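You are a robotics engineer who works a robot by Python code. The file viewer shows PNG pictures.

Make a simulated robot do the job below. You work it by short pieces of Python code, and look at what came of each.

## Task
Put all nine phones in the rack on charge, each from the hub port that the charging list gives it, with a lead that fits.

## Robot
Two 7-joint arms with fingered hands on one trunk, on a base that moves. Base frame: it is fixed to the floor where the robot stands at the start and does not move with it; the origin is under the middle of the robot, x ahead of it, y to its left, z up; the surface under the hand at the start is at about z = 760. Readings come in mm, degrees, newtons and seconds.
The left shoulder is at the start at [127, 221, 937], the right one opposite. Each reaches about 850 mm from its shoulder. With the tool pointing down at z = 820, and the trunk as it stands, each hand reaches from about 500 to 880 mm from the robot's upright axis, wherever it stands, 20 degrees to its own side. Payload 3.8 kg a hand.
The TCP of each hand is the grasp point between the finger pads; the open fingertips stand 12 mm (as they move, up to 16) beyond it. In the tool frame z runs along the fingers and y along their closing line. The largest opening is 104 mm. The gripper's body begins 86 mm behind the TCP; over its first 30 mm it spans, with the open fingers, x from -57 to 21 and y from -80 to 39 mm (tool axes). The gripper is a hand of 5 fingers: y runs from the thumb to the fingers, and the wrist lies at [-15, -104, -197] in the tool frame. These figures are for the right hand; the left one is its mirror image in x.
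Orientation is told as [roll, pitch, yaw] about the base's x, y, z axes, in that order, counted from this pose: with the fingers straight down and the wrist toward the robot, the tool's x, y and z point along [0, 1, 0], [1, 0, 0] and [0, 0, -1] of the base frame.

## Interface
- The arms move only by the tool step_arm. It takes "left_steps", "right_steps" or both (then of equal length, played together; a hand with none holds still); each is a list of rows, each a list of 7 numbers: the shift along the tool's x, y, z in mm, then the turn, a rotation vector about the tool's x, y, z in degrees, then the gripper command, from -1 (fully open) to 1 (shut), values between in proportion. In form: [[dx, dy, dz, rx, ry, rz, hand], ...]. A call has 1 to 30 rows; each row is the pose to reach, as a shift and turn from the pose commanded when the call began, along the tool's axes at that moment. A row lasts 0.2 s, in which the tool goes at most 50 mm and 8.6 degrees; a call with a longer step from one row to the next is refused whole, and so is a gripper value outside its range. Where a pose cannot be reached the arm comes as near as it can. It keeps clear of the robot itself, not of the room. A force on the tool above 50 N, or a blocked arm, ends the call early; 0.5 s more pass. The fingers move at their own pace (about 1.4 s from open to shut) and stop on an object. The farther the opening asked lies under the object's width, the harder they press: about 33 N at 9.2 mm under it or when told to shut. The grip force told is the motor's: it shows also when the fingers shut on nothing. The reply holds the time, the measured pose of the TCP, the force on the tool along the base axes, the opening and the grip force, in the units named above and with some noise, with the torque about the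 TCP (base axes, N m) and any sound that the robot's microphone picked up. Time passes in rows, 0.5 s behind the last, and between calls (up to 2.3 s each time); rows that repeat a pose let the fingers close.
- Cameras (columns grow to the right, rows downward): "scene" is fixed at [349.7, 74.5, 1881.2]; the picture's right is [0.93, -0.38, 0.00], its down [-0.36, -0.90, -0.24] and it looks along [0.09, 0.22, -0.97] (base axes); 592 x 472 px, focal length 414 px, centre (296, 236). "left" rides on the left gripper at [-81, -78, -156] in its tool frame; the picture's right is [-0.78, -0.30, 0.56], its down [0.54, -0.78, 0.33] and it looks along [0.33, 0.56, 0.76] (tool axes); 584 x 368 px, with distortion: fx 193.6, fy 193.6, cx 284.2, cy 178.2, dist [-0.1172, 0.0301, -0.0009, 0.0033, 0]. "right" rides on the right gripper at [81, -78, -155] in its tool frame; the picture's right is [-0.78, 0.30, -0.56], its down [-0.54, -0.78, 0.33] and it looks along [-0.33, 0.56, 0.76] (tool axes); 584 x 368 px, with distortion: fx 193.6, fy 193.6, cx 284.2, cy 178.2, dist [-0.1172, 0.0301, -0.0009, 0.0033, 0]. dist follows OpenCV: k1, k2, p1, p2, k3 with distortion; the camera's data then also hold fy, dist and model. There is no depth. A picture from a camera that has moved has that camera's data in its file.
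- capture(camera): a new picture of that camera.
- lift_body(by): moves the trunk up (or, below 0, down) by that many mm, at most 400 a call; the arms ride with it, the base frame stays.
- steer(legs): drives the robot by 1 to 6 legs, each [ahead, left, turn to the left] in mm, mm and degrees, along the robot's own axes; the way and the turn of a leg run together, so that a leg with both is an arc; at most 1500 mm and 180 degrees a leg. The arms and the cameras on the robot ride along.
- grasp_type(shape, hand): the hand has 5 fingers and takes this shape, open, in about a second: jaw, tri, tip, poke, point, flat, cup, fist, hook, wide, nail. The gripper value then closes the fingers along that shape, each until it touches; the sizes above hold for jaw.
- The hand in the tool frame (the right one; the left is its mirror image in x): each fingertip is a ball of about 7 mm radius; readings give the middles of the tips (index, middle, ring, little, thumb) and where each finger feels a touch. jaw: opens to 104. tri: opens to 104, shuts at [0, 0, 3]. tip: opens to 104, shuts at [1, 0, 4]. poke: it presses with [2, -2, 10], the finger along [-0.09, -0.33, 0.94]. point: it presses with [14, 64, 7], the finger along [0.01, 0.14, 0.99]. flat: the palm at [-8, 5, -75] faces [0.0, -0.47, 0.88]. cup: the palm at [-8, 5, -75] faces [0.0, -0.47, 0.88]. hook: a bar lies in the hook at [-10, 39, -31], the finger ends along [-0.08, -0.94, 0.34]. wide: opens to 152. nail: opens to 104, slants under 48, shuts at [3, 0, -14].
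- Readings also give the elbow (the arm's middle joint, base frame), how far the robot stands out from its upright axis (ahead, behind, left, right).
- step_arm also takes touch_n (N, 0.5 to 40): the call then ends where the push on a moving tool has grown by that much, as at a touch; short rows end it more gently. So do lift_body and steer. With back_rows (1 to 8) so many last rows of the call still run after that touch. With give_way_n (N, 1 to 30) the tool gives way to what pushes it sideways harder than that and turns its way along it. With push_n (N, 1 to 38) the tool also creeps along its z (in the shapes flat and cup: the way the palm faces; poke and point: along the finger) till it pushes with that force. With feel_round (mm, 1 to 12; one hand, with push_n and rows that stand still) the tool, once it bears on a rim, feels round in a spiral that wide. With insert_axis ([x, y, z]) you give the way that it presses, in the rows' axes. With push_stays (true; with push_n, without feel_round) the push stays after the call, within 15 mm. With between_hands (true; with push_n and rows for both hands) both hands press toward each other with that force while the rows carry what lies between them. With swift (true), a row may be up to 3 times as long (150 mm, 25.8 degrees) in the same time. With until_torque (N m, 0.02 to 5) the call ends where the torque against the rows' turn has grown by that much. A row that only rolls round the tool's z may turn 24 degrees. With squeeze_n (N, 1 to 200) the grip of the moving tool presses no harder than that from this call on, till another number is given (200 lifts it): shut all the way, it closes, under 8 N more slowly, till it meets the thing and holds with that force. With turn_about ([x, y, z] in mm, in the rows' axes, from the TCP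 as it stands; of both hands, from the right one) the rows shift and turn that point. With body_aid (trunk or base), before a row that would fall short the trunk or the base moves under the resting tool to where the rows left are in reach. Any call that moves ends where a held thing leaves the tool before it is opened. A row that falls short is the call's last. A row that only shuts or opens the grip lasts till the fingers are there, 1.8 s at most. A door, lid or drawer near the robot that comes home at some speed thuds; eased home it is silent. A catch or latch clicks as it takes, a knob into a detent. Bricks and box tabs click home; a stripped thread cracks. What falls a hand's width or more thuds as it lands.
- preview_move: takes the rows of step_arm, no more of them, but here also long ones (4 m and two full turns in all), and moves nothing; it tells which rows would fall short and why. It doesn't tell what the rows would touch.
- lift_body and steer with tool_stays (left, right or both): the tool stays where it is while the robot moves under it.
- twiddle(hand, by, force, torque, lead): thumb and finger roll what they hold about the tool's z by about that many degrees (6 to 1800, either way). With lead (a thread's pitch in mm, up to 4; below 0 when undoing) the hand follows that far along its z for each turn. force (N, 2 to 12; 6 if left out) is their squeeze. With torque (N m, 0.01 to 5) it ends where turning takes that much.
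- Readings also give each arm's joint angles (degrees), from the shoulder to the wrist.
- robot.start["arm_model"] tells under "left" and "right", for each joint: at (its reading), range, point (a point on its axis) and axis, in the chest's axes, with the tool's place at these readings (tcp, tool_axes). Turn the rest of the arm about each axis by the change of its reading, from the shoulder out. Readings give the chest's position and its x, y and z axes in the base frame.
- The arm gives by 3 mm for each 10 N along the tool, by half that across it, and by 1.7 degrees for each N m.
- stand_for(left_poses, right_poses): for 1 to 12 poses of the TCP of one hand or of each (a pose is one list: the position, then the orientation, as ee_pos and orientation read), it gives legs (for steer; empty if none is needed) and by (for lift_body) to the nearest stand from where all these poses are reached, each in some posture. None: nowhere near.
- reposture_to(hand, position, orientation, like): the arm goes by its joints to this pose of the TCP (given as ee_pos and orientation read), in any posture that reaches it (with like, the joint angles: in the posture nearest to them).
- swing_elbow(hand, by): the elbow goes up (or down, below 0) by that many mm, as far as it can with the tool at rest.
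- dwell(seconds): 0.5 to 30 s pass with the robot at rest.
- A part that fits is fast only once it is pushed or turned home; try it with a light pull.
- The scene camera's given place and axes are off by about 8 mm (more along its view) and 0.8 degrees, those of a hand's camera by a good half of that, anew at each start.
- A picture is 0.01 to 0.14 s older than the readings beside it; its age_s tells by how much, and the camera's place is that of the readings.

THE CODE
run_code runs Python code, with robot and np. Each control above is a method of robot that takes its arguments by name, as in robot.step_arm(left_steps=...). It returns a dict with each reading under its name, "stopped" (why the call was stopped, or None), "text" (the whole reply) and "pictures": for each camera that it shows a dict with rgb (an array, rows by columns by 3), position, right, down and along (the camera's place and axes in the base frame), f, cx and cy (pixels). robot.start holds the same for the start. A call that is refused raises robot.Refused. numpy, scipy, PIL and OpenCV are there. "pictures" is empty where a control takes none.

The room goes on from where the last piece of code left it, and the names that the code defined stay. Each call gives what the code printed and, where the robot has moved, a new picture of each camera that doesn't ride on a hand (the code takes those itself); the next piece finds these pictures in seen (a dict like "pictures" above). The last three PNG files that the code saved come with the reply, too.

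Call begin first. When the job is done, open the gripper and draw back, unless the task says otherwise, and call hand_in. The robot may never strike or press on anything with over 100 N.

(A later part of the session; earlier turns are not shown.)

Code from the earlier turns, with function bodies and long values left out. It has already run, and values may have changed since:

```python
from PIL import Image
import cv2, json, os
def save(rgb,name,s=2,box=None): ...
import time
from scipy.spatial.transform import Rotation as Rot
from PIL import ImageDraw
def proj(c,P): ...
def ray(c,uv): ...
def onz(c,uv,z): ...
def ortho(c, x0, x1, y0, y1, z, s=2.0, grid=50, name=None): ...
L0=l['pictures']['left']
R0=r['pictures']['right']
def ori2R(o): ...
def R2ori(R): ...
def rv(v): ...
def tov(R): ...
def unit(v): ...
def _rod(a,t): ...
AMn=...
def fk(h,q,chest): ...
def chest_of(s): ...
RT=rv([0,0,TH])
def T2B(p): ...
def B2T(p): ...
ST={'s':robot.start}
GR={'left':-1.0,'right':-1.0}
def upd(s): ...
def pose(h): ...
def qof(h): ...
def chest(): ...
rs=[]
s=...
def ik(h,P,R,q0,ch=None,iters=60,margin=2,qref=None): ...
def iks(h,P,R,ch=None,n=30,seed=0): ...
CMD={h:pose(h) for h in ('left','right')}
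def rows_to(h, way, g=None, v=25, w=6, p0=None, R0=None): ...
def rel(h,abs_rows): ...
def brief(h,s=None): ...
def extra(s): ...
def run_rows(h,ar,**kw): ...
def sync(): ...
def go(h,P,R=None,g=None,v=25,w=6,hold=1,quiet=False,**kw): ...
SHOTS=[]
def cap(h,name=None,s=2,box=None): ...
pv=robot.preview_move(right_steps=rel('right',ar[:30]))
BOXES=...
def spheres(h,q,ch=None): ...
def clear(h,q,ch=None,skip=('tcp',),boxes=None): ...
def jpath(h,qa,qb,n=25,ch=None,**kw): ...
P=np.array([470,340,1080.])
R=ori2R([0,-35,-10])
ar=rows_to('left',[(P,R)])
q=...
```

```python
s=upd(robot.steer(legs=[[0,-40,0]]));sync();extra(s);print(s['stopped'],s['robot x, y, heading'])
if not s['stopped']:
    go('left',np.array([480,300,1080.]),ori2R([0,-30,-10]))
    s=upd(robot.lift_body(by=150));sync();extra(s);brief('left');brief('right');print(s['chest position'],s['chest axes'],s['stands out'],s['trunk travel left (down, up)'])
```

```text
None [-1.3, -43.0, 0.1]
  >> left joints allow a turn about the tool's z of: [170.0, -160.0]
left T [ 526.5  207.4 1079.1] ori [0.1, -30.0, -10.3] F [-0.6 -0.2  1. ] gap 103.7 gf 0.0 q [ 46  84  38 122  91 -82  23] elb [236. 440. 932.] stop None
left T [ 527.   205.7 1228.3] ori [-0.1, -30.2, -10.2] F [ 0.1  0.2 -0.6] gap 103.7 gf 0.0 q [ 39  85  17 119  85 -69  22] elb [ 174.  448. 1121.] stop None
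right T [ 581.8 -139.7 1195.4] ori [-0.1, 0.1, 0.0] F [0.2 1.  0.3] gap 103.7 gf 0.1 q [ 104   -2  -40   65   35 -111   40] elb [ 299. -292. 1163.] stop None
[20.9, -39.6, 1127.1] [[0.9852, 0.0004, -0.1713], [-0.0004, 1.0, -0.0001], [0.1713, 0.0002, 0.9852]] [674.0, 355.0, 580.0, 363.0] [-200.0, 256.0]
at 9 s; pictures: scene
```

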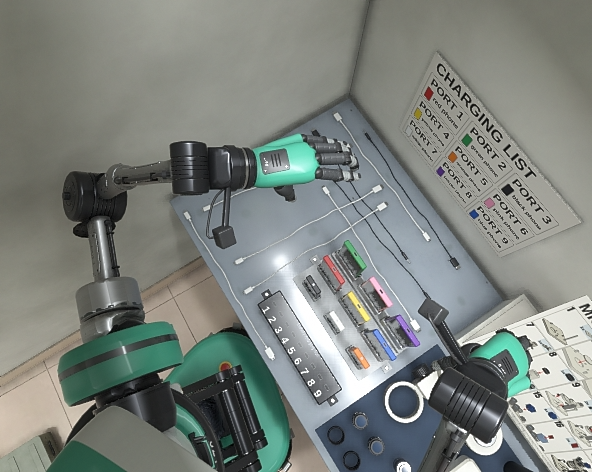

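```python
sc1=seen['scene'];save(sc1['rgb'],'scene.png',4,(220,210,450,430))
s=upd(robot.swing_elbow(hand='left',by=-150));sync();extra(s);brief('left')
def grip(h,g,n=3,**kw):
    p,R=CMD[h];s=run_rows(h,[(p,R,g)]*n,**kw);return s
def shape(h,sh):
    s=upd(robot.grasp_type(shape=sh,hand=h));GR[h]=-1.0;extra(s);return s
for sh in ('tri','nail','tip'):
    s=shape('right',sh);print(sh,s['right_finger_gap'],s['right_fingertips'])
    for g in (0.2,0.5,0.7,0.9):
        s=grip('right',g,2);print('  ',g,s['right_finger_gap'],s['right_fingertips'])
```

```text
>> left hand out of reach, approached as far as the arm can: row 1
left T [ 526.1  207.5 1230.6] ori [-0.1, -29.9, -10.2] F [ 0.  -0.3 -0.1] gap 103.7 gf 0.2 q [  65   44   13  118   57 -106   10] elb [ 315.  336. 1027.] stop None
tri 102.1 [[8.9, 57.9, 2.9], [-9.5, 59.2, 3.6], [-24.9, -6.9, -52.9], [-36.1, -9.3, -57.5], [0.1, -58.4, 2.5]]
  >> right joints allow a turn about the tool's z of: [50.0, -80.0]
   0.2 41.7 [[9.4, 27.9, 3.5], [-9.0, 27.9, 4.2], [-24.6, -6.8, -55.0], [-37.5, -9.2, -62.1], [-0.6, -28.1, 3.1]]
  >> right joints allow a turn about the tool's z of: [50.0, -80.0]
   0.5 23.9 [[8.6, 19.6, 4.6], [-9.1, 19.9, 4.0], [-25.4, -6.9, -56.2], [-36.7, -7.1, -61.1], [0.3, -20.0, 3.3]]
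  >> right joints allow a turn about the tool's z of: [50.0, -80.0]
   0.7 14.2 [[7.7, 14.5, 4.1], [-9.1, 13.9, 3.3], [-24.8, -7.1, -54.7], [-36.7, -7.1, -61.1], [-0.6, -13.2, 2.9]]
  >> right joints allow a turn about the tool's z of: [50.0, -80.0]
   0.9 4.5 [[7.9, 7.3, 4.2], [-8.8, 8.0, 2.8], [-25.3, -7.4, -56.5], [-35.7, -8.4, -63.3], [-0.5, -7.6, 2.2]]
nail 96.2 [[0.8, 56.0, 3.6], [-9.5, -4.7, -44.7], [-25.3, -7.4, -56.5], [-35.4, -7.8, -62.2], [0.0, -58.8, 2.6]]
  >> right joints allow a turn about the tool's z of: [50.0, -80.0]
   0.2 41.5 [[0.9, 28.2, -14.2], [-9.0, -3.6, -46.3], [-24.9, -6.8, -54.7], [-36.2, -7.8, -60.7], [1.3, -28.0, -16.1]]
  >> right joints allow a turn about the tool's z of: [50.0, -80.0]
   0.5 25.4 [[2.6, 20.0, -13.8], [-8.7, -4.7, -48.3], [-25.1, -6.9, -56.0], [-34.8, -7.9, -62.4], [1.7, -21.1, -14.8]]
  >> right joints allow a turn about the tool's z of: [50.0, -80.0]
   0.7 15.4 [[3.3, 15.1, -14.1], [-9.1, -4.5, -47.1], [-25.1, -6.9, -56.0], [-37.3, -8.1, -61.7], [3.1, -14.7, -15.6]]
  >> right joints allow a turn about the tool's z of: [50.0, -80.0]
   0.9 6.1 [[4.1, 9.9, -14.1], [-9.1, -4.5, -47.1], [-25.1, -6.9, -56.0], [-36.2, -8.2, -62.7], [3.4, -10.6, -15.0]]
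tip 93.5 [[0.3, 57.3, 3.0], [-9.1, -4.5, -47.1], [-25.1, -6.9, -56.0], [-36.2, -8.2, -62.7], [-0.1, -56.6, 2.2]]
  >> right joints allow a turn about the tool's z of: [50.0, -80.0]
   0.2 42.4 [[-0.1, 26.9, 3.6], [-9.1, -4.5, -47.1], [-25.2, -6.7, -54.5], [-36.2, -8.2, -62.7], [0.3, -28.1, 2.8]]
  >> right joints allow a turn about the tool's z of: [50.0, -80.0]
   0.5 25.4 [[0.0, 19.4, 4.0], [-9.1, -4.5, -47.1], [-25.2, -6.7, -54.5], [-35.5, -8.7, -61.3], [-0.2, -21.6, 3.0]]
  >> right joints allow a turn about the tool's z of: [50.0, -80.0]
   0.7 16.0 [[-0.1, 14.3, 3.7], [-9.1, -4.5, -47.1], [-25.2, -6.7, -54.5], [-37.3, -8.3, -62.0], [0.4, -15.8, 3.5]]
  >> right joints allow a turn about the tool's z of: [50.0, -80.0]
   0.9 5.9 [[1.2, 10.4, 3.5], [-9.1, -4.5, -47.1], [-25.2, -6.7, -54.5], [-36.6, -8.0, -61.9], [0.1, -10.6, 2.7]]
at 29 s; pictures: scene, scene.png
```

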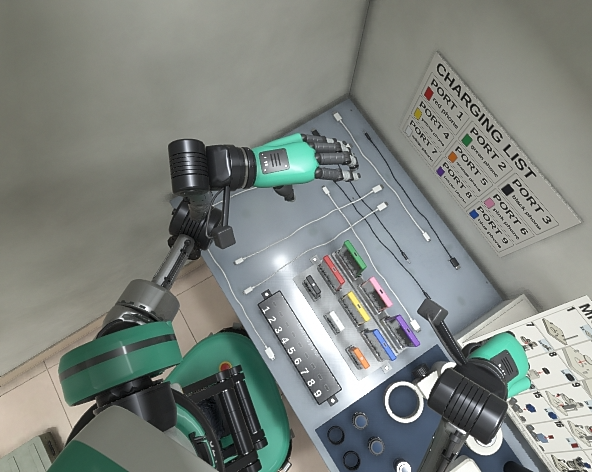

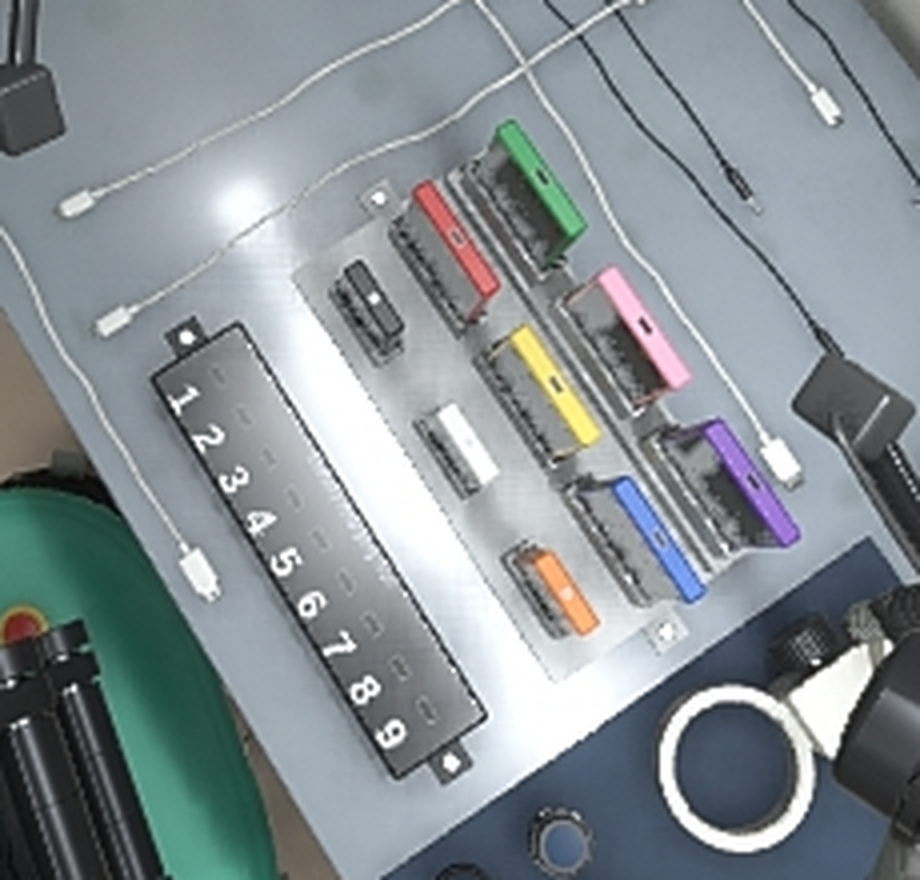

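```python
def extra(s):
    known=('t:','left_','right_','trunk travel','robot x','stands out','chest ','left joints allow','right joints allow')
    ls=[x for x in s['text'].split('\n') if x and (not x.startswith(known) or 'touch' in x)]
    if ls: print('  >>',' | '.join(ls))
def plan(h,P,R,n=30,show=4,**kw):
    q0=qof(h);c=iks(h,P,R,n=n);q,e=ik(h,P,R,q0,iters=150)
    m=AMn[h]
    if e<0.5: c.append((np.minimum(q-m['rng'][:,0],m['rng'][:,1]-q).min(),q,fk(h,q,chest())[2]))
    out=[]
    for mg,q,pts in c:
        cl=jpath(h,q0,q,12,**kw)
        out.append((min(mg,25)-0.08*np.abs(q-q0).max()+min(cl[0],30),mg,q,cl,B2T(pts[3])))
    out.sort(key=lambda a:-a[0])
    for o in out[:show]: print('  cand',round(o[0]),'margin',round(o[1]),o[2].round(0),o[3],'elb',o[4].round(0))
    return out
def repo(h,P,R,q):
    s=upd(robot.reposture_to(hand=h,position=[float(a) for a in P],orientation=[float(a) for a in R2ori(R)],like=[float(a) for a in q]));extra(s);CMD[h]=(np.array(P,float),R);brief(h)
    p,Rm=pose(h)
    if s['stopped'] or np.linalg.norm(p-P)>4: CMD[h]=(p,Rm);print('  !! off',np.linalg.norm(p-P))
    return s
P=np.array([130,-620,1080.]);R=ori2R([0,0,-75])
o=plan('right',P,R)
```

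```text
cand 32 margin 12 [117.   4.  61. 132. -88. -83. -68.] (100.0, 'h2-poster') elb [ 269. -363. 1218.]
  cand 32 margin 11 [  97.   16.   57.  132.  -75. -104.  -64.] (100.0, 'h2-poster') elb [ 260. -422. 1121.]
  cand 31 margin 10 [  96.   17.   57.  132.  -74. -105.  -64.] (100.0, 'h2-poster') elb [ 259. -424. 1117.]
  cand 30 margin 12 [ 156.  -11.   77.  132. -114.  -46.  -60.] (100.0, 'h2-poster') elb [ 170. -268. 1365.]
at 29 s; pictures: none, as the robot has not moved
```

```python
try:
    repo('right',P,R,o[1][2])
except robot.Refused as e: print(e)
c=cap('right','right.png',2)
ortho(c,-900,900,-1400,400,0,0.5,grid=100,name='o1.png')
```

```text
right T [  14.9 -633.4 1079.9] ori [-0.1, -0.1, -75.0] F [-0.9  0.6  0.4] gap 3.6 gf 0.1 q [  97   16   57  132  -75 -104  -65] elb [ 262. -418. 1122.] stop None
at 34 s; pictures: scene, right.png, o1.png
```

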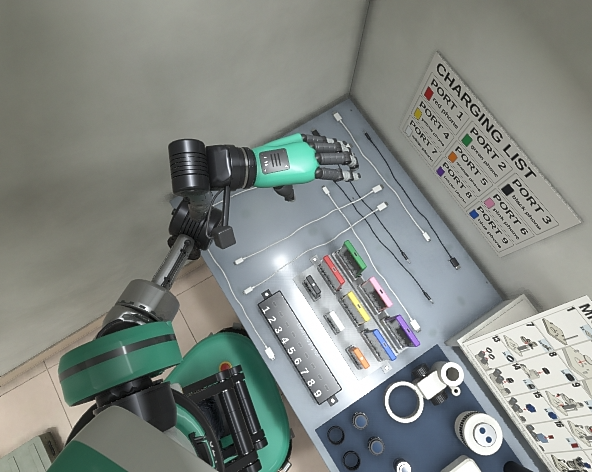

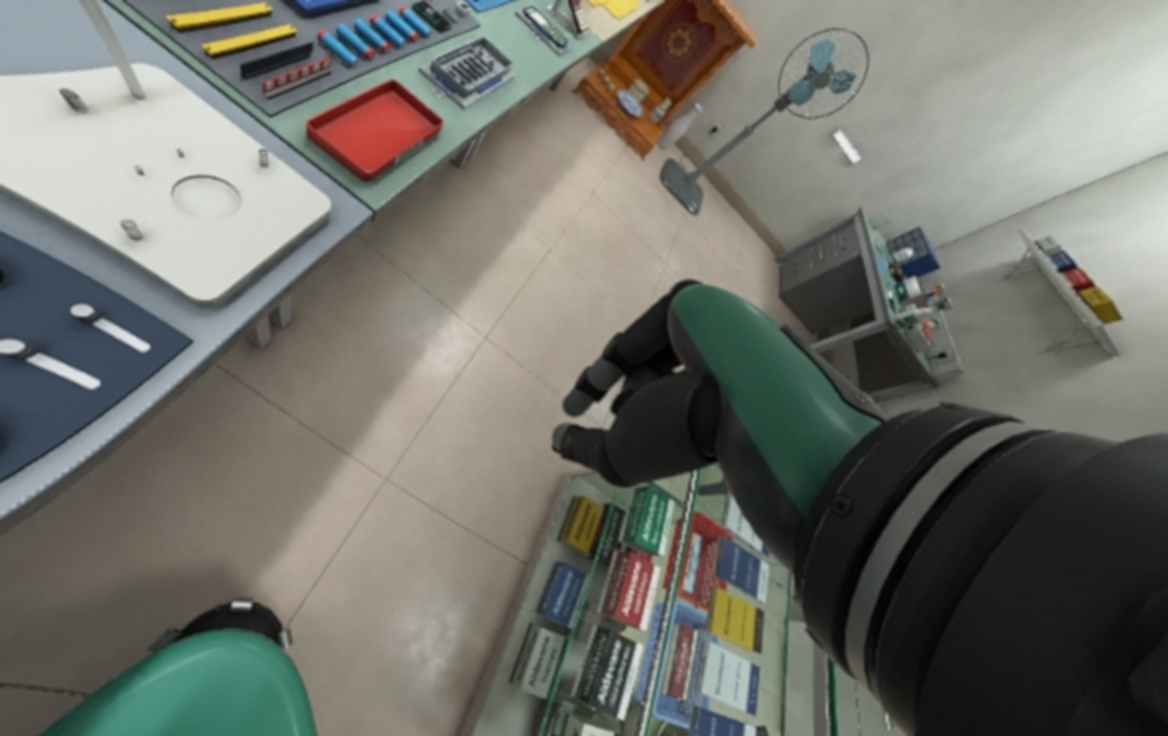

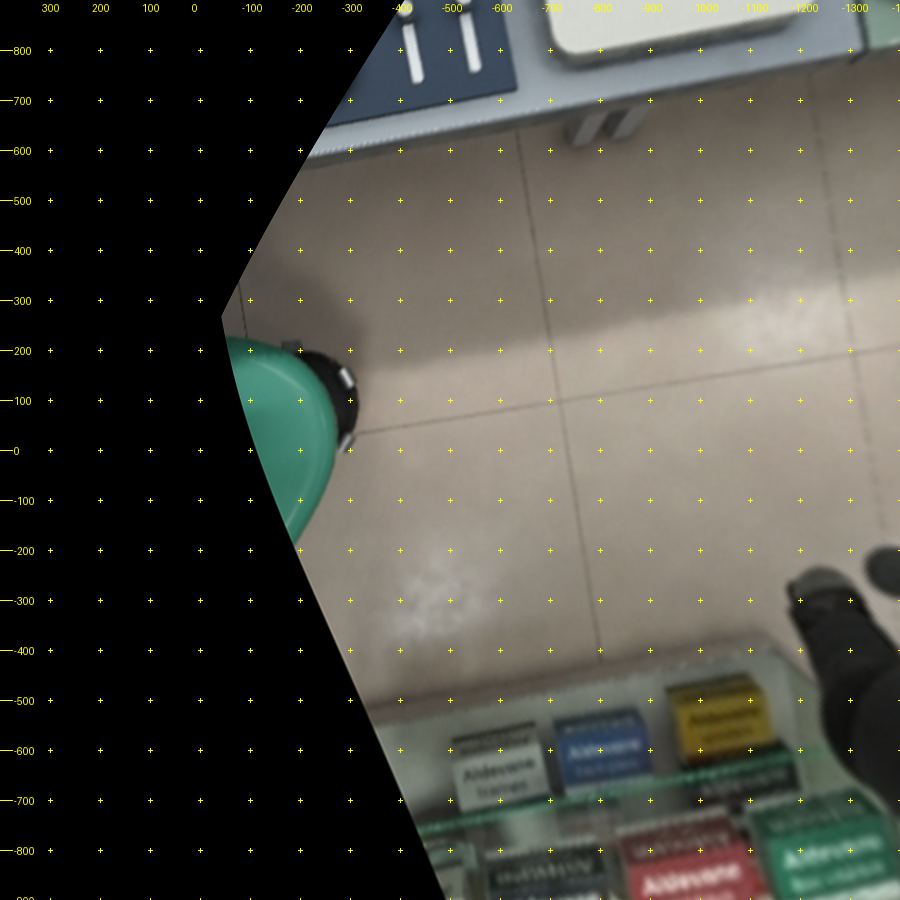

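```python
s=upd(robot.steer(legs=[[-95,-45,10.5]]));sync();extra(s);print(s['stopped'],s['robot x, y, heading'],s['stands out'])
s=upd(robot.lift_body(by=100));sync();extra(s);print(s['chest position'],s['chest axes'],s['stands out'],s['trunk travel left (down, up)'])
brief('left');brief('right')
def Tori(r,p,y): return RT@ori2R([r,p,y])
CAM={'left':(np.array([-81,-78,-156.]),np.array([[-.78,-.30,.56],[.54,-.78,.33],[.33,.56,.76]]).T),'right':(np.array([81,-78,-155.]),np.array([[-.78,.30,-.56],[-.54,-.78,.33],[-.33,.56,.76]]).T)}
for h,c in (('left',L0),('right',R0)):
    p_,R_=np.array(robot.start[h+'_ee_pos']),ori2R(robot.start[h+'_orientation'])
    CAM[h]=(R_.T@(c['position']-p_),R_.T@np.array([c['right'],c['down'],c['along']]).T);print(CAM[h])
PR=T2B([400,-100,1120]);RR=Tori(0,-20,60)
o=plan('right',PR,RR)
PL=T2B([420,60,1170]);RL=Tori(-30,-45,-40)
o2=plan('left',PL,RL)
```

```text
None [-94.8, -88.8, 10.8] [546.0, 388.0, 501.0, 626.0]
[-102.0, -93.5, 1229.4] [[0.9806, 0.1848, -0.0651], [-0.1852, 0.9827, 0.0], [0.064, 0.0121, 0.9979]] [546.0, 388.0, 530.0, 627.0] [-300.0, 156.0]
left T [ 373.9  266.4 1328.2] ori [0.0, -29.7, 0.3] F [-0.3 -0.4  0. ] gap 103.7 gf 0.1 q [ 57  53   6 115  62 -94  13] elb [  77.  384. 1146.] stop None
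right T [  26.5 -654.5 1179.1] ori [-0.1, 0.0, -64.3] F [-1.1  0.7  0. ] gap 3.6 gf 0.1 q [ 91   9  59 132 -75 -99 -60] elb [ 209. -369. 1230.] stop None
(array([ -80.72929051,  -76.92953105, -155.17563889]), array([[-0.77826674,  0.53302106,  0.33186734],
       [-0.29696838, -0.77807931,  0.55346869],
       [ 0.55322505,  0.3321733 ,  0.76384753]]))
(array([  81.8       ,  -78.67110462, -155.26292957]), array([[-0.7751    , -0.5355    , -0.3353    ],
       [ 0.29552566, -0.77622076,  0.55682717],
       [-0.55851664,  0.33255527,  0.75992931]]))
  cand 44 margin 24 [ 43.  10. -13. 108.  55. -91. -19.] (126.0, 'elbow-micro') elb [ 130. -337. 1023.]
  cand 42 margin 36 [ 72.  47. -57. 108.  85. -53.  -5.] (184.0, 'h2-rack') elb [ 131. -491. 1162.]
  cand 42 margin 36 [ 79.  49. -65. 108.  89. -49.  -5.] (184.0, 'h2-rack') elb [ 130. -498. 1185.]
  cand 41 margin 36 [102.  52. -93. 108. 102. -35.  -7.] (184.0, 'h2-rack') elb [ 123. -507. 1255.]
  cand 52 margin 40 [ 35.  20.   5. 101.  89. -75. -23.] (85.0, 'elbow-lwall') elb [  88.  249. 1008.]
  cand 52 margin 43 [ 35.  27.  -0. 101.  96. -68. -23.] (85.0, 'elbow-lwall') elb [  80.  281. 1019.]
  cand 52 margin 43 [ 35.  28.  -1. 101.  96. -68. -23.] (85.0, 'elbow-lwall') elb [  79.  284. 1020.]
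  cand 52 margin 43 [ 35.  36.  -7. 101. 104. -60. -25.] (85.0, 'elbow-lwall') elb [  71.  317. 1039.]
at 37 s; pictures: scene
```

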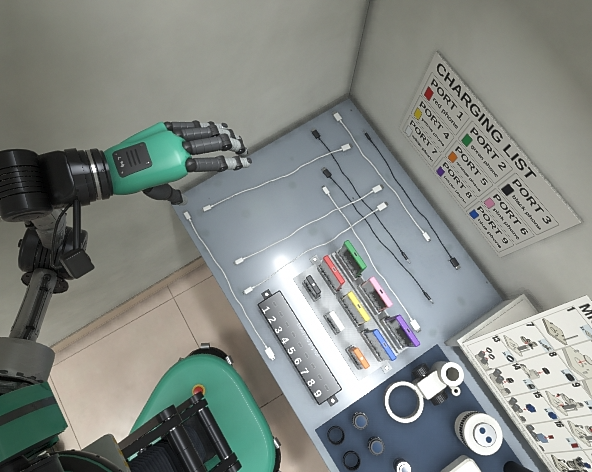

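```python
INTR=dict(f=193.6,cx=284.2,cy=178.2,dist=np.array([-0.1172,0.0301,-0.0009,0.0033,0]))
for h in CAM: CAM[h]=(CAM[h][0],Rot.from_matrix(CAM[h][1]).as_matrix())
def cam_at(h,p,R):
    t,Rc=CAM[h];M=R@Rc
    return dict(position=p+R@t,right=M[:,0],down=M[:,1],along=M[:,2],**INTR)
def view_pose(h,target,vdir,dist,px,roll):
    t,Rc=CAM[h]
    r=ray(dict(right=Rc[:,0],down=Rc[:,1],along=Rc[:,2],**INTR),px)
    vdir=unit(vdir)
    R=rv(vdir*roll)@Rot.align_vectors([vdir],[r])[0].as_matrix()
    return np.asarray(target)-vdir*dist-R@t,R
def other(h): return 'left' if h=='right' else 'right'
def armdist(h,q,qo=None):
    A=spheres(h,q);B=spheres(other(h),qof(other(h)) if qo is None else qo)
    a=np.array([x[0] for x in A]);ra=np.array([max(x[1],15) for x in A]);b=np.array([x[0] for x in B]);rb=np.array([max(x[1],15) for x in B])
    return float((np.linalg.norm(a[:,None]-b[None],axis=-1)-ra[:,None]-rb[None]).min())
def margin(h,q):
    m=AMn[h];return float(np.minimum(q-m['rng'][:,0],m['rng'][:,1]-q).min())
def view_search(h,target,vdir,dist,px,rolls=range(0,360,20),qo=None,show=3,boxes=None):
    out=[];q0=qof(h)
    for ro in rolls:
        P,R=view_pose(h,target,vdir,dist,px,ro)
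        c=[x[1] for x in iks(h,P,R,n=5)];q,e=ik(h,P,R,q0,iters=100)
        if e<.5:c.append(q)
        for q in c:
            cl=clear(h,q,skip=(),boxes=boxes);ad=armdist(h,q,qo)
            out.append((min(margin(h,q),20)+min(cl[0],30)+min(ad,30)-0.1*np.abs(q-q0).max(),P,R,q,cl,ad,ro))
    out.sort(key=lambda a:-a[0])
    for o in out[:show]: print('  view',round(o[0]),'roll',o[6],B2T(o[1]).round(0),o[3].round(0),o[4],'arm',round(o[5]),'path',jpath(h,q0,o[3],12,boxes=boxes),round(min(armdist(h,q0+(o[3]-q0)*t,qo) for t in np.linspace(0,1,12))))
    return out
PR=T2B([380,-80,1080]);RR=Tori(0,0,0)@np.eye(3);RR=rv(T2B([0,0,90]))@RR;RR=rv(T2B([0,-40,0]))@RR
print(B2T(RR.T))
o=plan('right',PR,RR)
grip('right',0.7,2);shape('left','tip');grip('left',0.7,2)
try: repo('right',PR,RR,o[0][2])
except robot.Refused as e: print(e)
ov=view_search('left',PR+RR@[-10,30,-25],-RR[:,1],170,(450,200))
```

```text
[[-7.66044443e-01  2.24926861e-16 -6.42787610e-01]
 [ 1.34023056e-16  1.00000000e+00  1.61850845e-16]
 [ 6.42787610e-01  2.30729673e-17 -7.66044443e-01]]
  cand 44 margin 23 [ 37.  11. -25. 121.  39. -89. -55.] (127.0, 'elbow-micro') elb [ 102. -338.  999.]
  cand 43 margin 23 [ 54.  34. -45. 121.  53. -71. -38.] (149.0, 'h2-rack') elb [ 132. -439. 1079.]
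  cand 43 margin 23 [ 61.  39. -53. 121.  56. -66. -34.] (149.0, 'h2-rack') elb [ 137. -458. 1110.]
  cand 43 margin 23 [ 61.  39. -54. 121.  57. -65. -33.] (149.0, 'h2-rack') elb [ 137. -460. 1113.]
right T [ 379.   -79.8 1080.9] ori [-40.0, 0.0, 100.5] F [-0.6 -0.4 -0.1] gap 12.8 gf 0.2 q [ 58  37 -49 121  55 -68 -35] elb [ 135. -450. 1098.] stop None
  view 74 roll 220 [324. -21. 985.] [ 12.  12.  -1. 109.  70. -88.  71.] (45.0, 'h2-rack') arm 93 path (33.0, 'h2-rack') 73
  view 74 roll 320 [ 498.  -21. 1080.] [ 35.   3.   2.  71. 102. -63. -46.] (32.0, 'wrist-rack') arm 95 path (32.0, 'wrist-rack') 95
  view 72 roll 340 [ 499.  -21. 1125.] [ 41.   2.   3.  67. 111. -69. -66.] (54.0, 'wrist-rack') arm 88 path (54.0, 'wrist-rack') 88
at 47 s; pictures: scene
```

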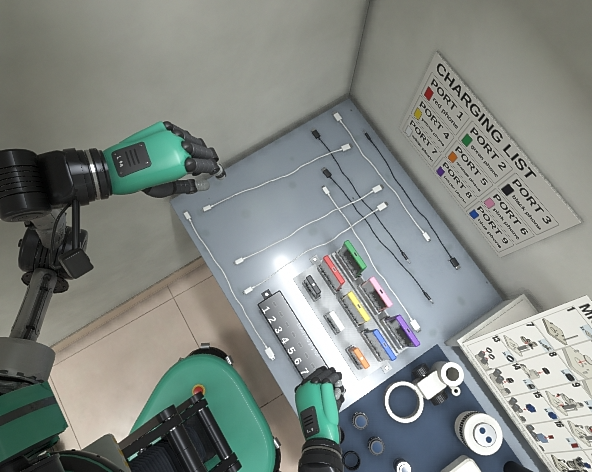

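```python
def plane_view(c,O,ex,ey,xr,yr,s=6,grid=10,name=None,lab=20,gamma=1.0,marks=None):
    xs=np.arange(xr[0],xr[1],1/s);ys=np.arange(yr[0],yr[1],1/s)
    X,Y=np.meshgrid(xs,ys)
    P=O+X[...,None]*ex+Y[...,None]*ey
    uv=proj(c,P.reshape(-1,3)).astype(np.float32);uv[((P.reshape(-1,3)-c['position'])@c['along'])<=0]=-10
    uv=uv.reshape(X.shape+(2,))
    src=np.asarray(c['rgb']).astype(np.float32)
    im=cv2.remap(src,uv[...,0],uv[...,1],cv2.INTER_CUBIC)
    im=(255*(np.clip(im,0,255)/255)**gamma).astype(np.uint8)
    im=Image.fromarray(im);d=ImageDraw.Draw(im)
    if grid:
        for x in np.arange(np.ceil(xr[0]/grid)*grid,xr[1],grid):
            if x%lab==0:d.text(((x-xr[0])*s-6,1),'%d'%x,fill=(255,255,0))
            for y in np.arange(np.ceil(yr[0]/grid)*grid,yr[1],grid):
                u,v=(x-xr[0])*s,(y-yr[0])*s;col=(255,0,0) if x==0 and y==0 else (255,255,0)
                d.line([(u-2,v),(u+2,v)],fill=col);d.line([(u,v-2),(u,v+2)],fill=col)
        for y in np.arange(np.ceil(yr[0]/grid)*grid,yr[1],grid):
            if y%lab==0:d.text((1,(y-yr[0])*s-5),'%d'%y,fill=(255,255,0))
    if name: im.save(name)
    return im
try: repo('left',ov[2][1],ov[2][2],ov[2][3])
except robot.Refused as e: print(e)
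c=cap('left','left.png',2)
p,R=pose('right');print((c['position']-p)@R)
plane_view(c,p+R[:,1]*20,R[:,0],R[:,2],(-80,60),(-120,30),6,name='o1.png',gamma=0.7)
```

```text
it found no way there; nothing moved
[ -96.39124506  292.70359989 -368.43933081]
at 47 s; pictures: scene, left.png, o1.png
```

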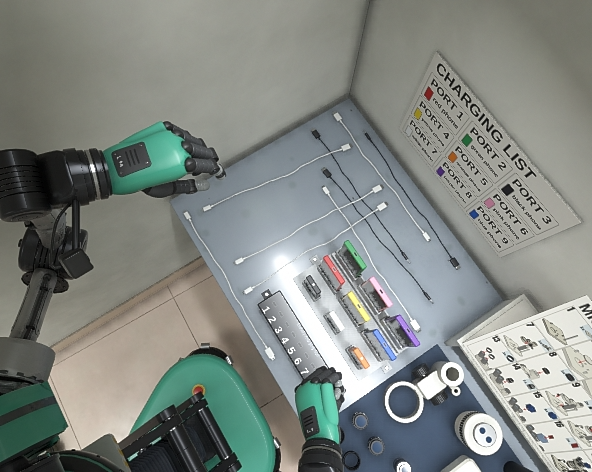

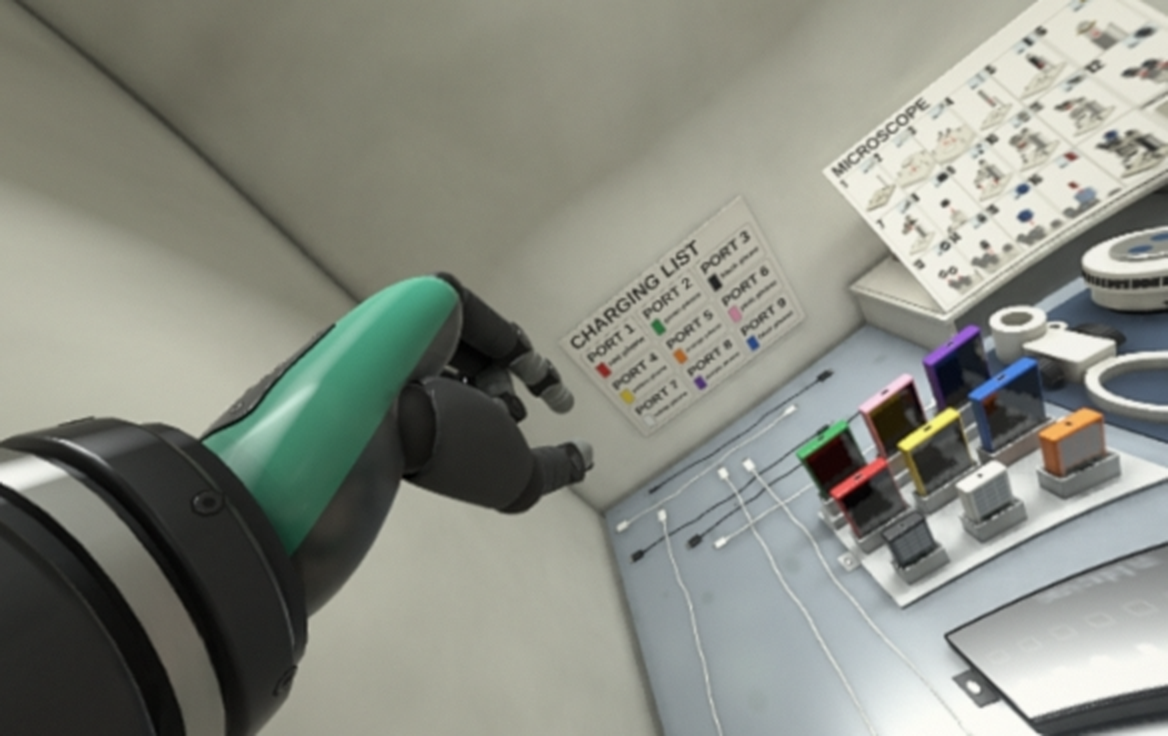

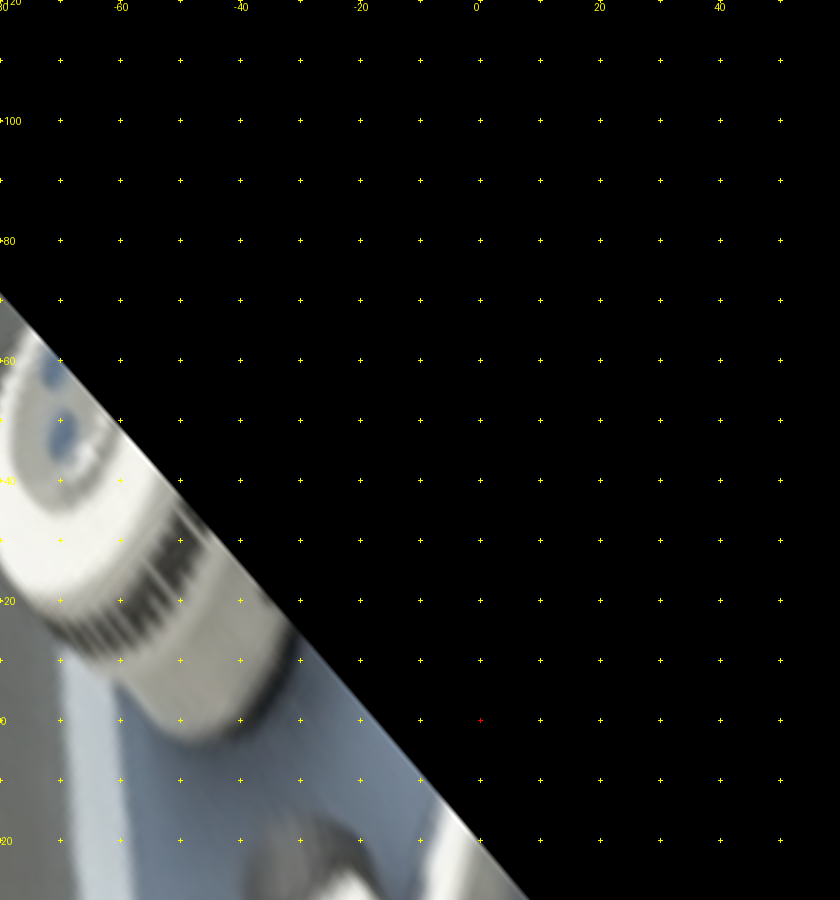

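```python
def check(h,way,v=25,w=6,boxes=None,verbose=True):
    ar=rows_to(h,way,None,v,w);q=qof(h);worst=(1e9,'');me=0;ad=1e9;mg=1e9
    for a in ar:
        q,e=ik(h,a[0],a[1],q,margin=0.5);me=max(me,e);worst=min(worst,clear(h,q,boxes=boxes));ad=min(ad,armdist(h,q));mg=min(mg,margin(h,q))
    k=int(np.ceil(len(ar)/30));sub=ar[::-1][::k][::-1]
    try: t=robot.preview_move(**{h+'_steps':rel(h,sub)})['text'].split('\n')[0]
    except robot.Refused as e: t=str(e)
    if verbose: print('  check',len(ar),'rows ikerr',round(me,1),'margin',round(mg),worst,'arm',round(ad),'q',q.round(0),'|',t)
    return t.startswith('every row'),worst,ad
P,R=ov[2][1],ov[2][2]
check('left',[(P,R)])
check('left',[(P+T2B([0,40,0]),R)])
```

```text
check 15 rows ikerr 0.0 margin 23 (54.0, 'wrist-rack') arm 86 q [ 41.   0.   6.  67. 107. -71. -65.] | every row is in reach
  check 14 rows ikerr 0.0 margin 25 (68.0, 'wrist-rack') arm 102 q [ 42.   3.  10.  65. 108. -75. -64.] | every row is in reach
at 47 s; pictures: scene
```

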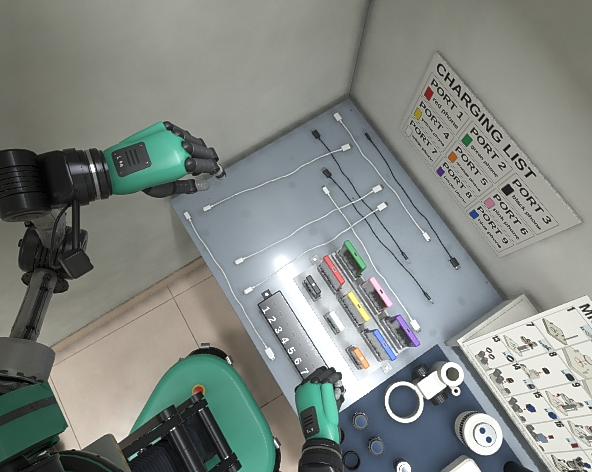

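```python
go('left',P+T2B([0,20,0]),R)
c=cap('left','left.png',2)
p,R_=pose('right');print((c['position']-p)@R_)
plane_view(c,p+R_[:,1]*20,R_[:,0],R_[:,2],(-80,60),(-120,30),6,name='o1.png',gamma=0.7)
```

```text
left T [5.0010e+02 3.0000e-01 1.1264e+03] ori [-54.1, -70.2, -12.8] F [-0.4 -0.9  1.2] gap 13.8 gf 0.1 q [ 41   8  -1  67 118 -67 -67] elb [ 120.  189. 1015.] stop None
[-10.30076643 220.98999327 -23.99181292]
at 51 s; pictures: scene, left.png, o1.png
```

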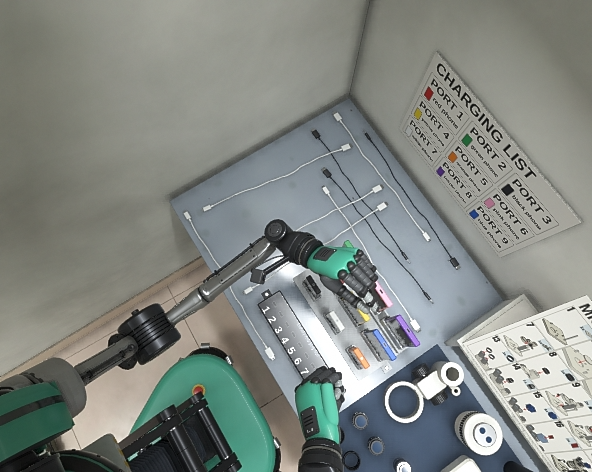

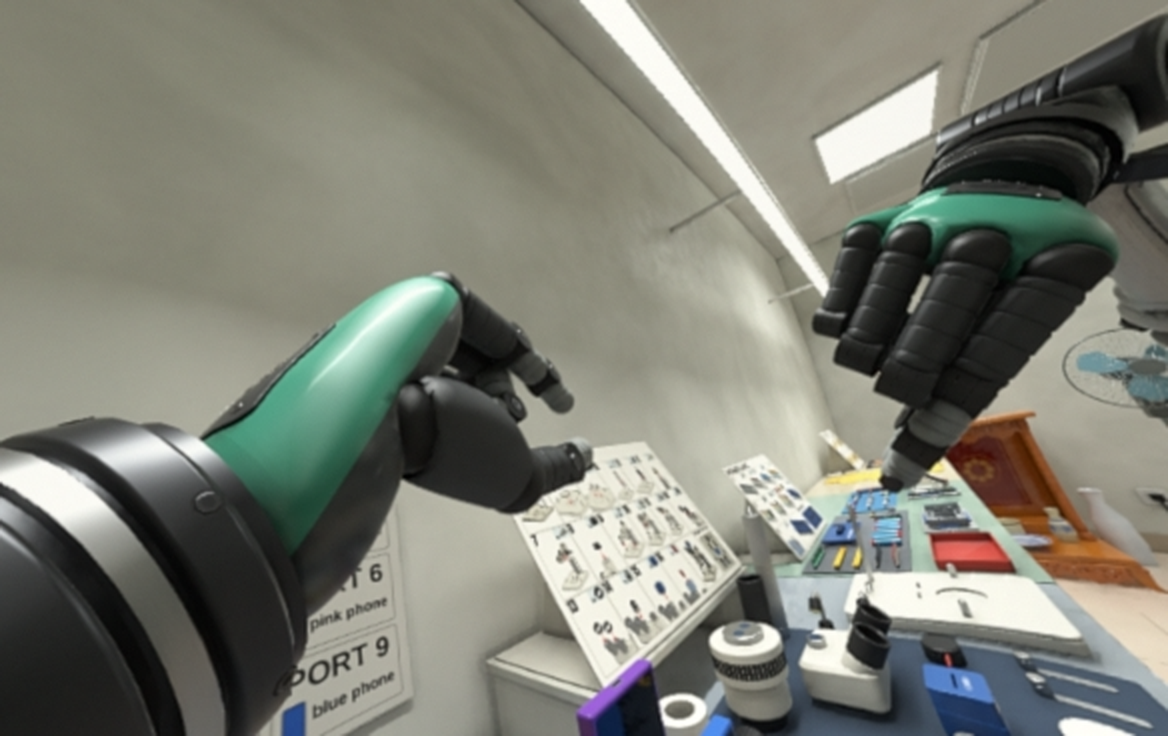

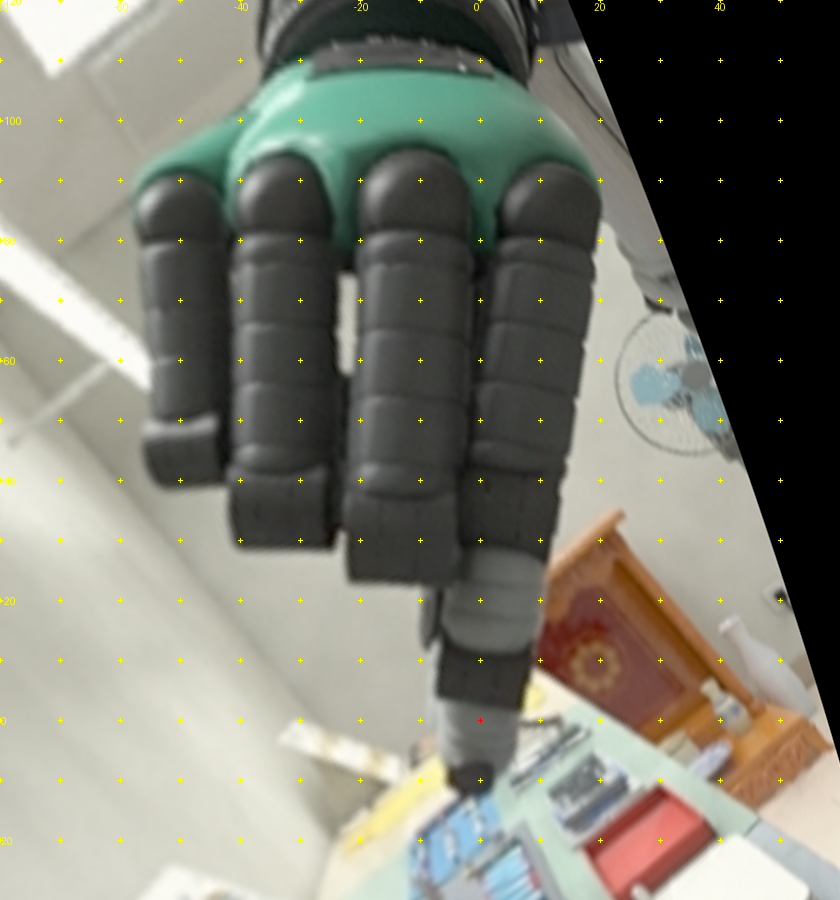

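```python
np.set_printoptions(suppress=True,linewidth=200)
def move(h,P,R=None,via=(),force=False,boxes=None,v=30,w=7,quiet=False,minc=5,**kw):
    R=CMD[h][1] if R is None else R
    way=list(via)+[(np.asarray(P,float),R)]
    ok,cl,ad=check(h,way,v,w,boxes,verbose=False)
    if not force and (not ok or cl[0]<minc or ad<10):
        print('  NOT MOVED');check(h,way,v,w,boxes);return None
    ar=rows_to(h,way,None,v,w);ar+=[ar[-1]]
    s=run_rows(h,ar,**kw)
    if not quiet: brief(h)
    return s
PARK={'right':(T2B([330,-330,1130]),rv(T2B([0,-40,0]))@rv([0,0,60])@Tori(0,0,0)),'left':(T2B([380,280,1180]),Tori(0,-35,-20))}
move('right',*PARK['right'])
VL=[]
for pos,o in [((520,130,1060),(0,0,-30)),((500,60,1020),(0,15,-45)),((430,20,1020),(0,20,-20)),((450,0,1040),(-20,10,-70)),((480,120,1040),(20,10,0)),((520,-20,1020),(0,10,-60))]:
    s=move('left',T2B(pos),Tori(*o))
    if s: VL.append(cap('left'))
def sheet(ims,name,cols=2,s=1.0):
    ims=[Image.fromarray(np.asarray(i)) if not isinstance(i,Image.Image) else i for i in ims]
    w=max(i.width for i in ims);hh=max(i.height for i in ims);rows=(len(ims)+cols-1)//cols
    o=Image.new('RGB',(w*cols,hh*rows))
    for k,i in enumerate(ims): o.paste(i,((k%cols)*w,(k//cols)*hh))
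    if s!=1:o=o.resize((int(o.width*s),int(o.height*s)),Image.LANCZOS)
    o.save(name)
sheet([c['rgb'] for c in VL],'o1.png')
```

```text
right T [ 329.8 -329.3 1129.4] ori [-36.0, -18.9, 76.7] F [ 0.8  0.7 -0.4] gap 12.8 gf 0.0 q [ 46 112 -42 137 115 -15 -51] elb [-121. -575. 1306.] stop None
left T [ 519.1  131.6 1061.8] ori [0.0, 0.1, -19.5] F [-0.1  0.1 -0.4] gap 13.8 gf 0.1 q [ 66  36 -40  79  62 -78  -4] elb [ 152.  304. 1134.] stop None
left T [ 500.6   62.1 1021.8] ori [0.1, 15.0, -34.3] F [0.1 0.1 0.3] gap 13.8 gf 0.0 q [ 73  22 -48  65  62 -88 -14] elb [ 192.  240. 1148.] stop None
left T [ 430.7   19.9 1022.1] ori [0.2, 19.9, -9.1] F [ 0.5  0.5 -0.5] gap 13.8 gf 0.0 q [ 67  24 -50  86  54 -99  25] elb [ 179.  251. 1121.] stop None
left T [ 451.1    0.1 1041.4] ori [-19.8, 9.8, -59.3] F [-0.8  0.5  0.7] gap 13.8 gf 0.1 q [ 74  14 -41  53  78 -99 -31] elb [ 201.  202. 1150.] stop None
left T [ 479.   119.9 1041.6] ori [19.8, 9.8, 10.9] F [ 0.7 -0.6 -0.5] gap 13.8 gf 0.0 q [  72   30  -56   86   36 -100   30] elb [ 176.  275. 1145.] stop None
left T [ 519.3  -20.8 1021. ] ori [0.3, 10.0, -49.2] F [-0.3 -0.7  0.2] gap 13.8 gf 0.1 q [ 77  11 -50  52  66 -82 -29] elb [ 209.  181. 1161.] stop None
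at 66 s; pictures: scene, o1.png
```

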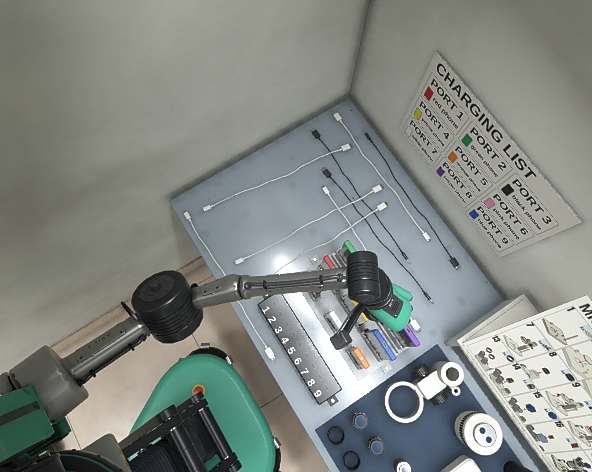

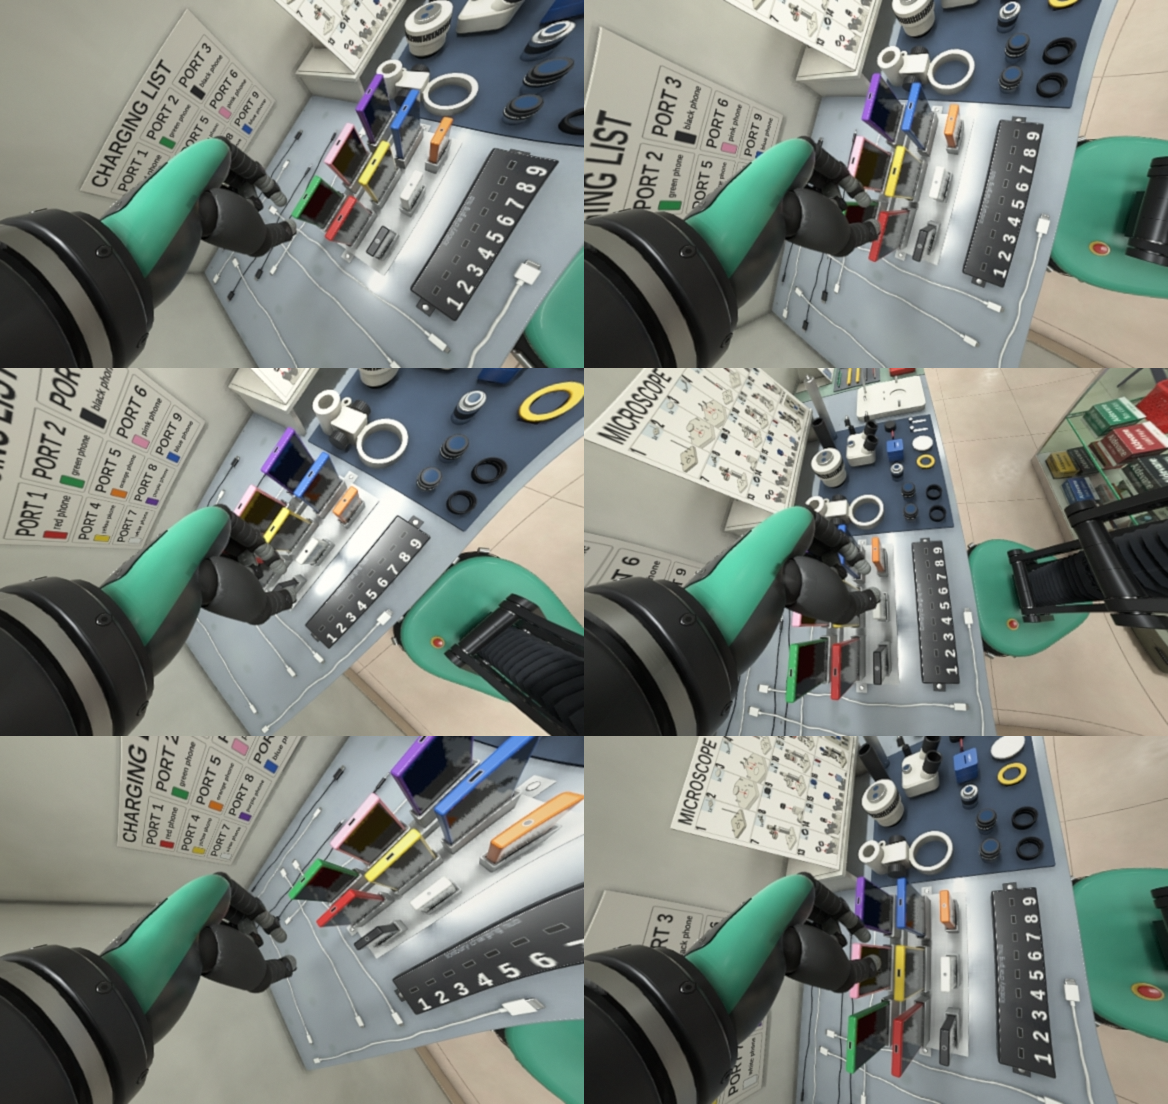

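```python
BOXES['showcase']=([-1200,-1500,0],[-560,0,2000])
def tri(obs):
    A=np.zeros((3,3));b=np.zeros(3)
    for c,uv in obs:
        v=ray(c,uv);M=np.eye(3)-np.outer(v,v);A+=M;b+=M@c['position']
    P=np.linalg.solve(A,b)
    return P,[round(float(np.linalg.norm(proj(c,P)[0]-uv)),1) for c,uv in obs]
ob={'red':[(VL[0],(338,220)),(VL[5],(896-584,1041-736)),(VL[4],(335,907-736))],
'green':[(VL[0],(305,197)),(VL[5],(852-584,1042-736)),(VL[4],(306,876-736))],
'yellow':[(VL[0],(375,165)),(VL[5],(900-584,972-736)),(VL[4],(392,856-736))],
'blue':[(VL[0],(404,110)),(VL[5],(902-584,903-736)),(VL[4],(477,777-736))],
'orange':[(VL[0],(440,141)),(VL[5],(945-584,908-736)),(VL[4],(533,824-736))],
'pink':[(VL[0],(337,152)),(VL[4],(353,816-736))],
'purple':[(VL[0],(370,97)),(VL[5],(861-584,901-736))],
'black':[(VL[0],(376,239)),(VL[5],(944-584,1036-736))],
'p1':[(VL[0],(439,283)),(VL[4],(421,982-736)),(VL[5],(1019-584,1056-736))],
'p9':[(VL[0],(513,165)),(VL[5],(1012-584,901-736))]}
for k,o in ob.items():
    P,e=tri(o);print(k,B2T(P).round(1),e)
U,V,Z=T2B([1,0,0]),T2B([0,1,0]),np.array([0,0,1.])
def top(c,uc,vc,z,ru,rvv,s=4,name=None,grid=10,lab=20,gamma=1.0):
    # picture up = +u, left = +v ; labels: columns = -v, rows = -u
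    return plane_view(c,np.array([0,0,z],float),-V,-U,(-vc-rvv,-vc+rvv),(-uc-ru,-uc+ru),s,grid,name,lab,gamma)
sheet([top(c,360,-10,788,45,170,4) for c in (VL[0],VL[1],VL[5],VL[4])],'o1.png',1)
```

```text
red [534.8 116.5 898. ] [0.6, 1.5, 1.4]
green [587.6 112.3 939.8] [0.3, 2.0, 2.1]
yellow [526.6   8.8 911.5] [1.7, 0.9, 1.3]
blue [526.2 -94.2 915.9] [0.1, 0.4, 1.3]
orange [ 473.7 -105.9  826.5] [1.7, 2.4, 7.1]
pink [608.    8.2 907.8] [4.2, 5.5]
purple [588.  -97.6 931.3] [1.3, 1.4]
black [475.4 110.5 847.3] [0.8, 0.9]
p1 [372.3 114.6 825.9] [2.7, 7.5, 7.4]
p9 [ 363.3 -117.9  784.6] [0.9, 0.6]
at 66 s; pictures: o1.png
```

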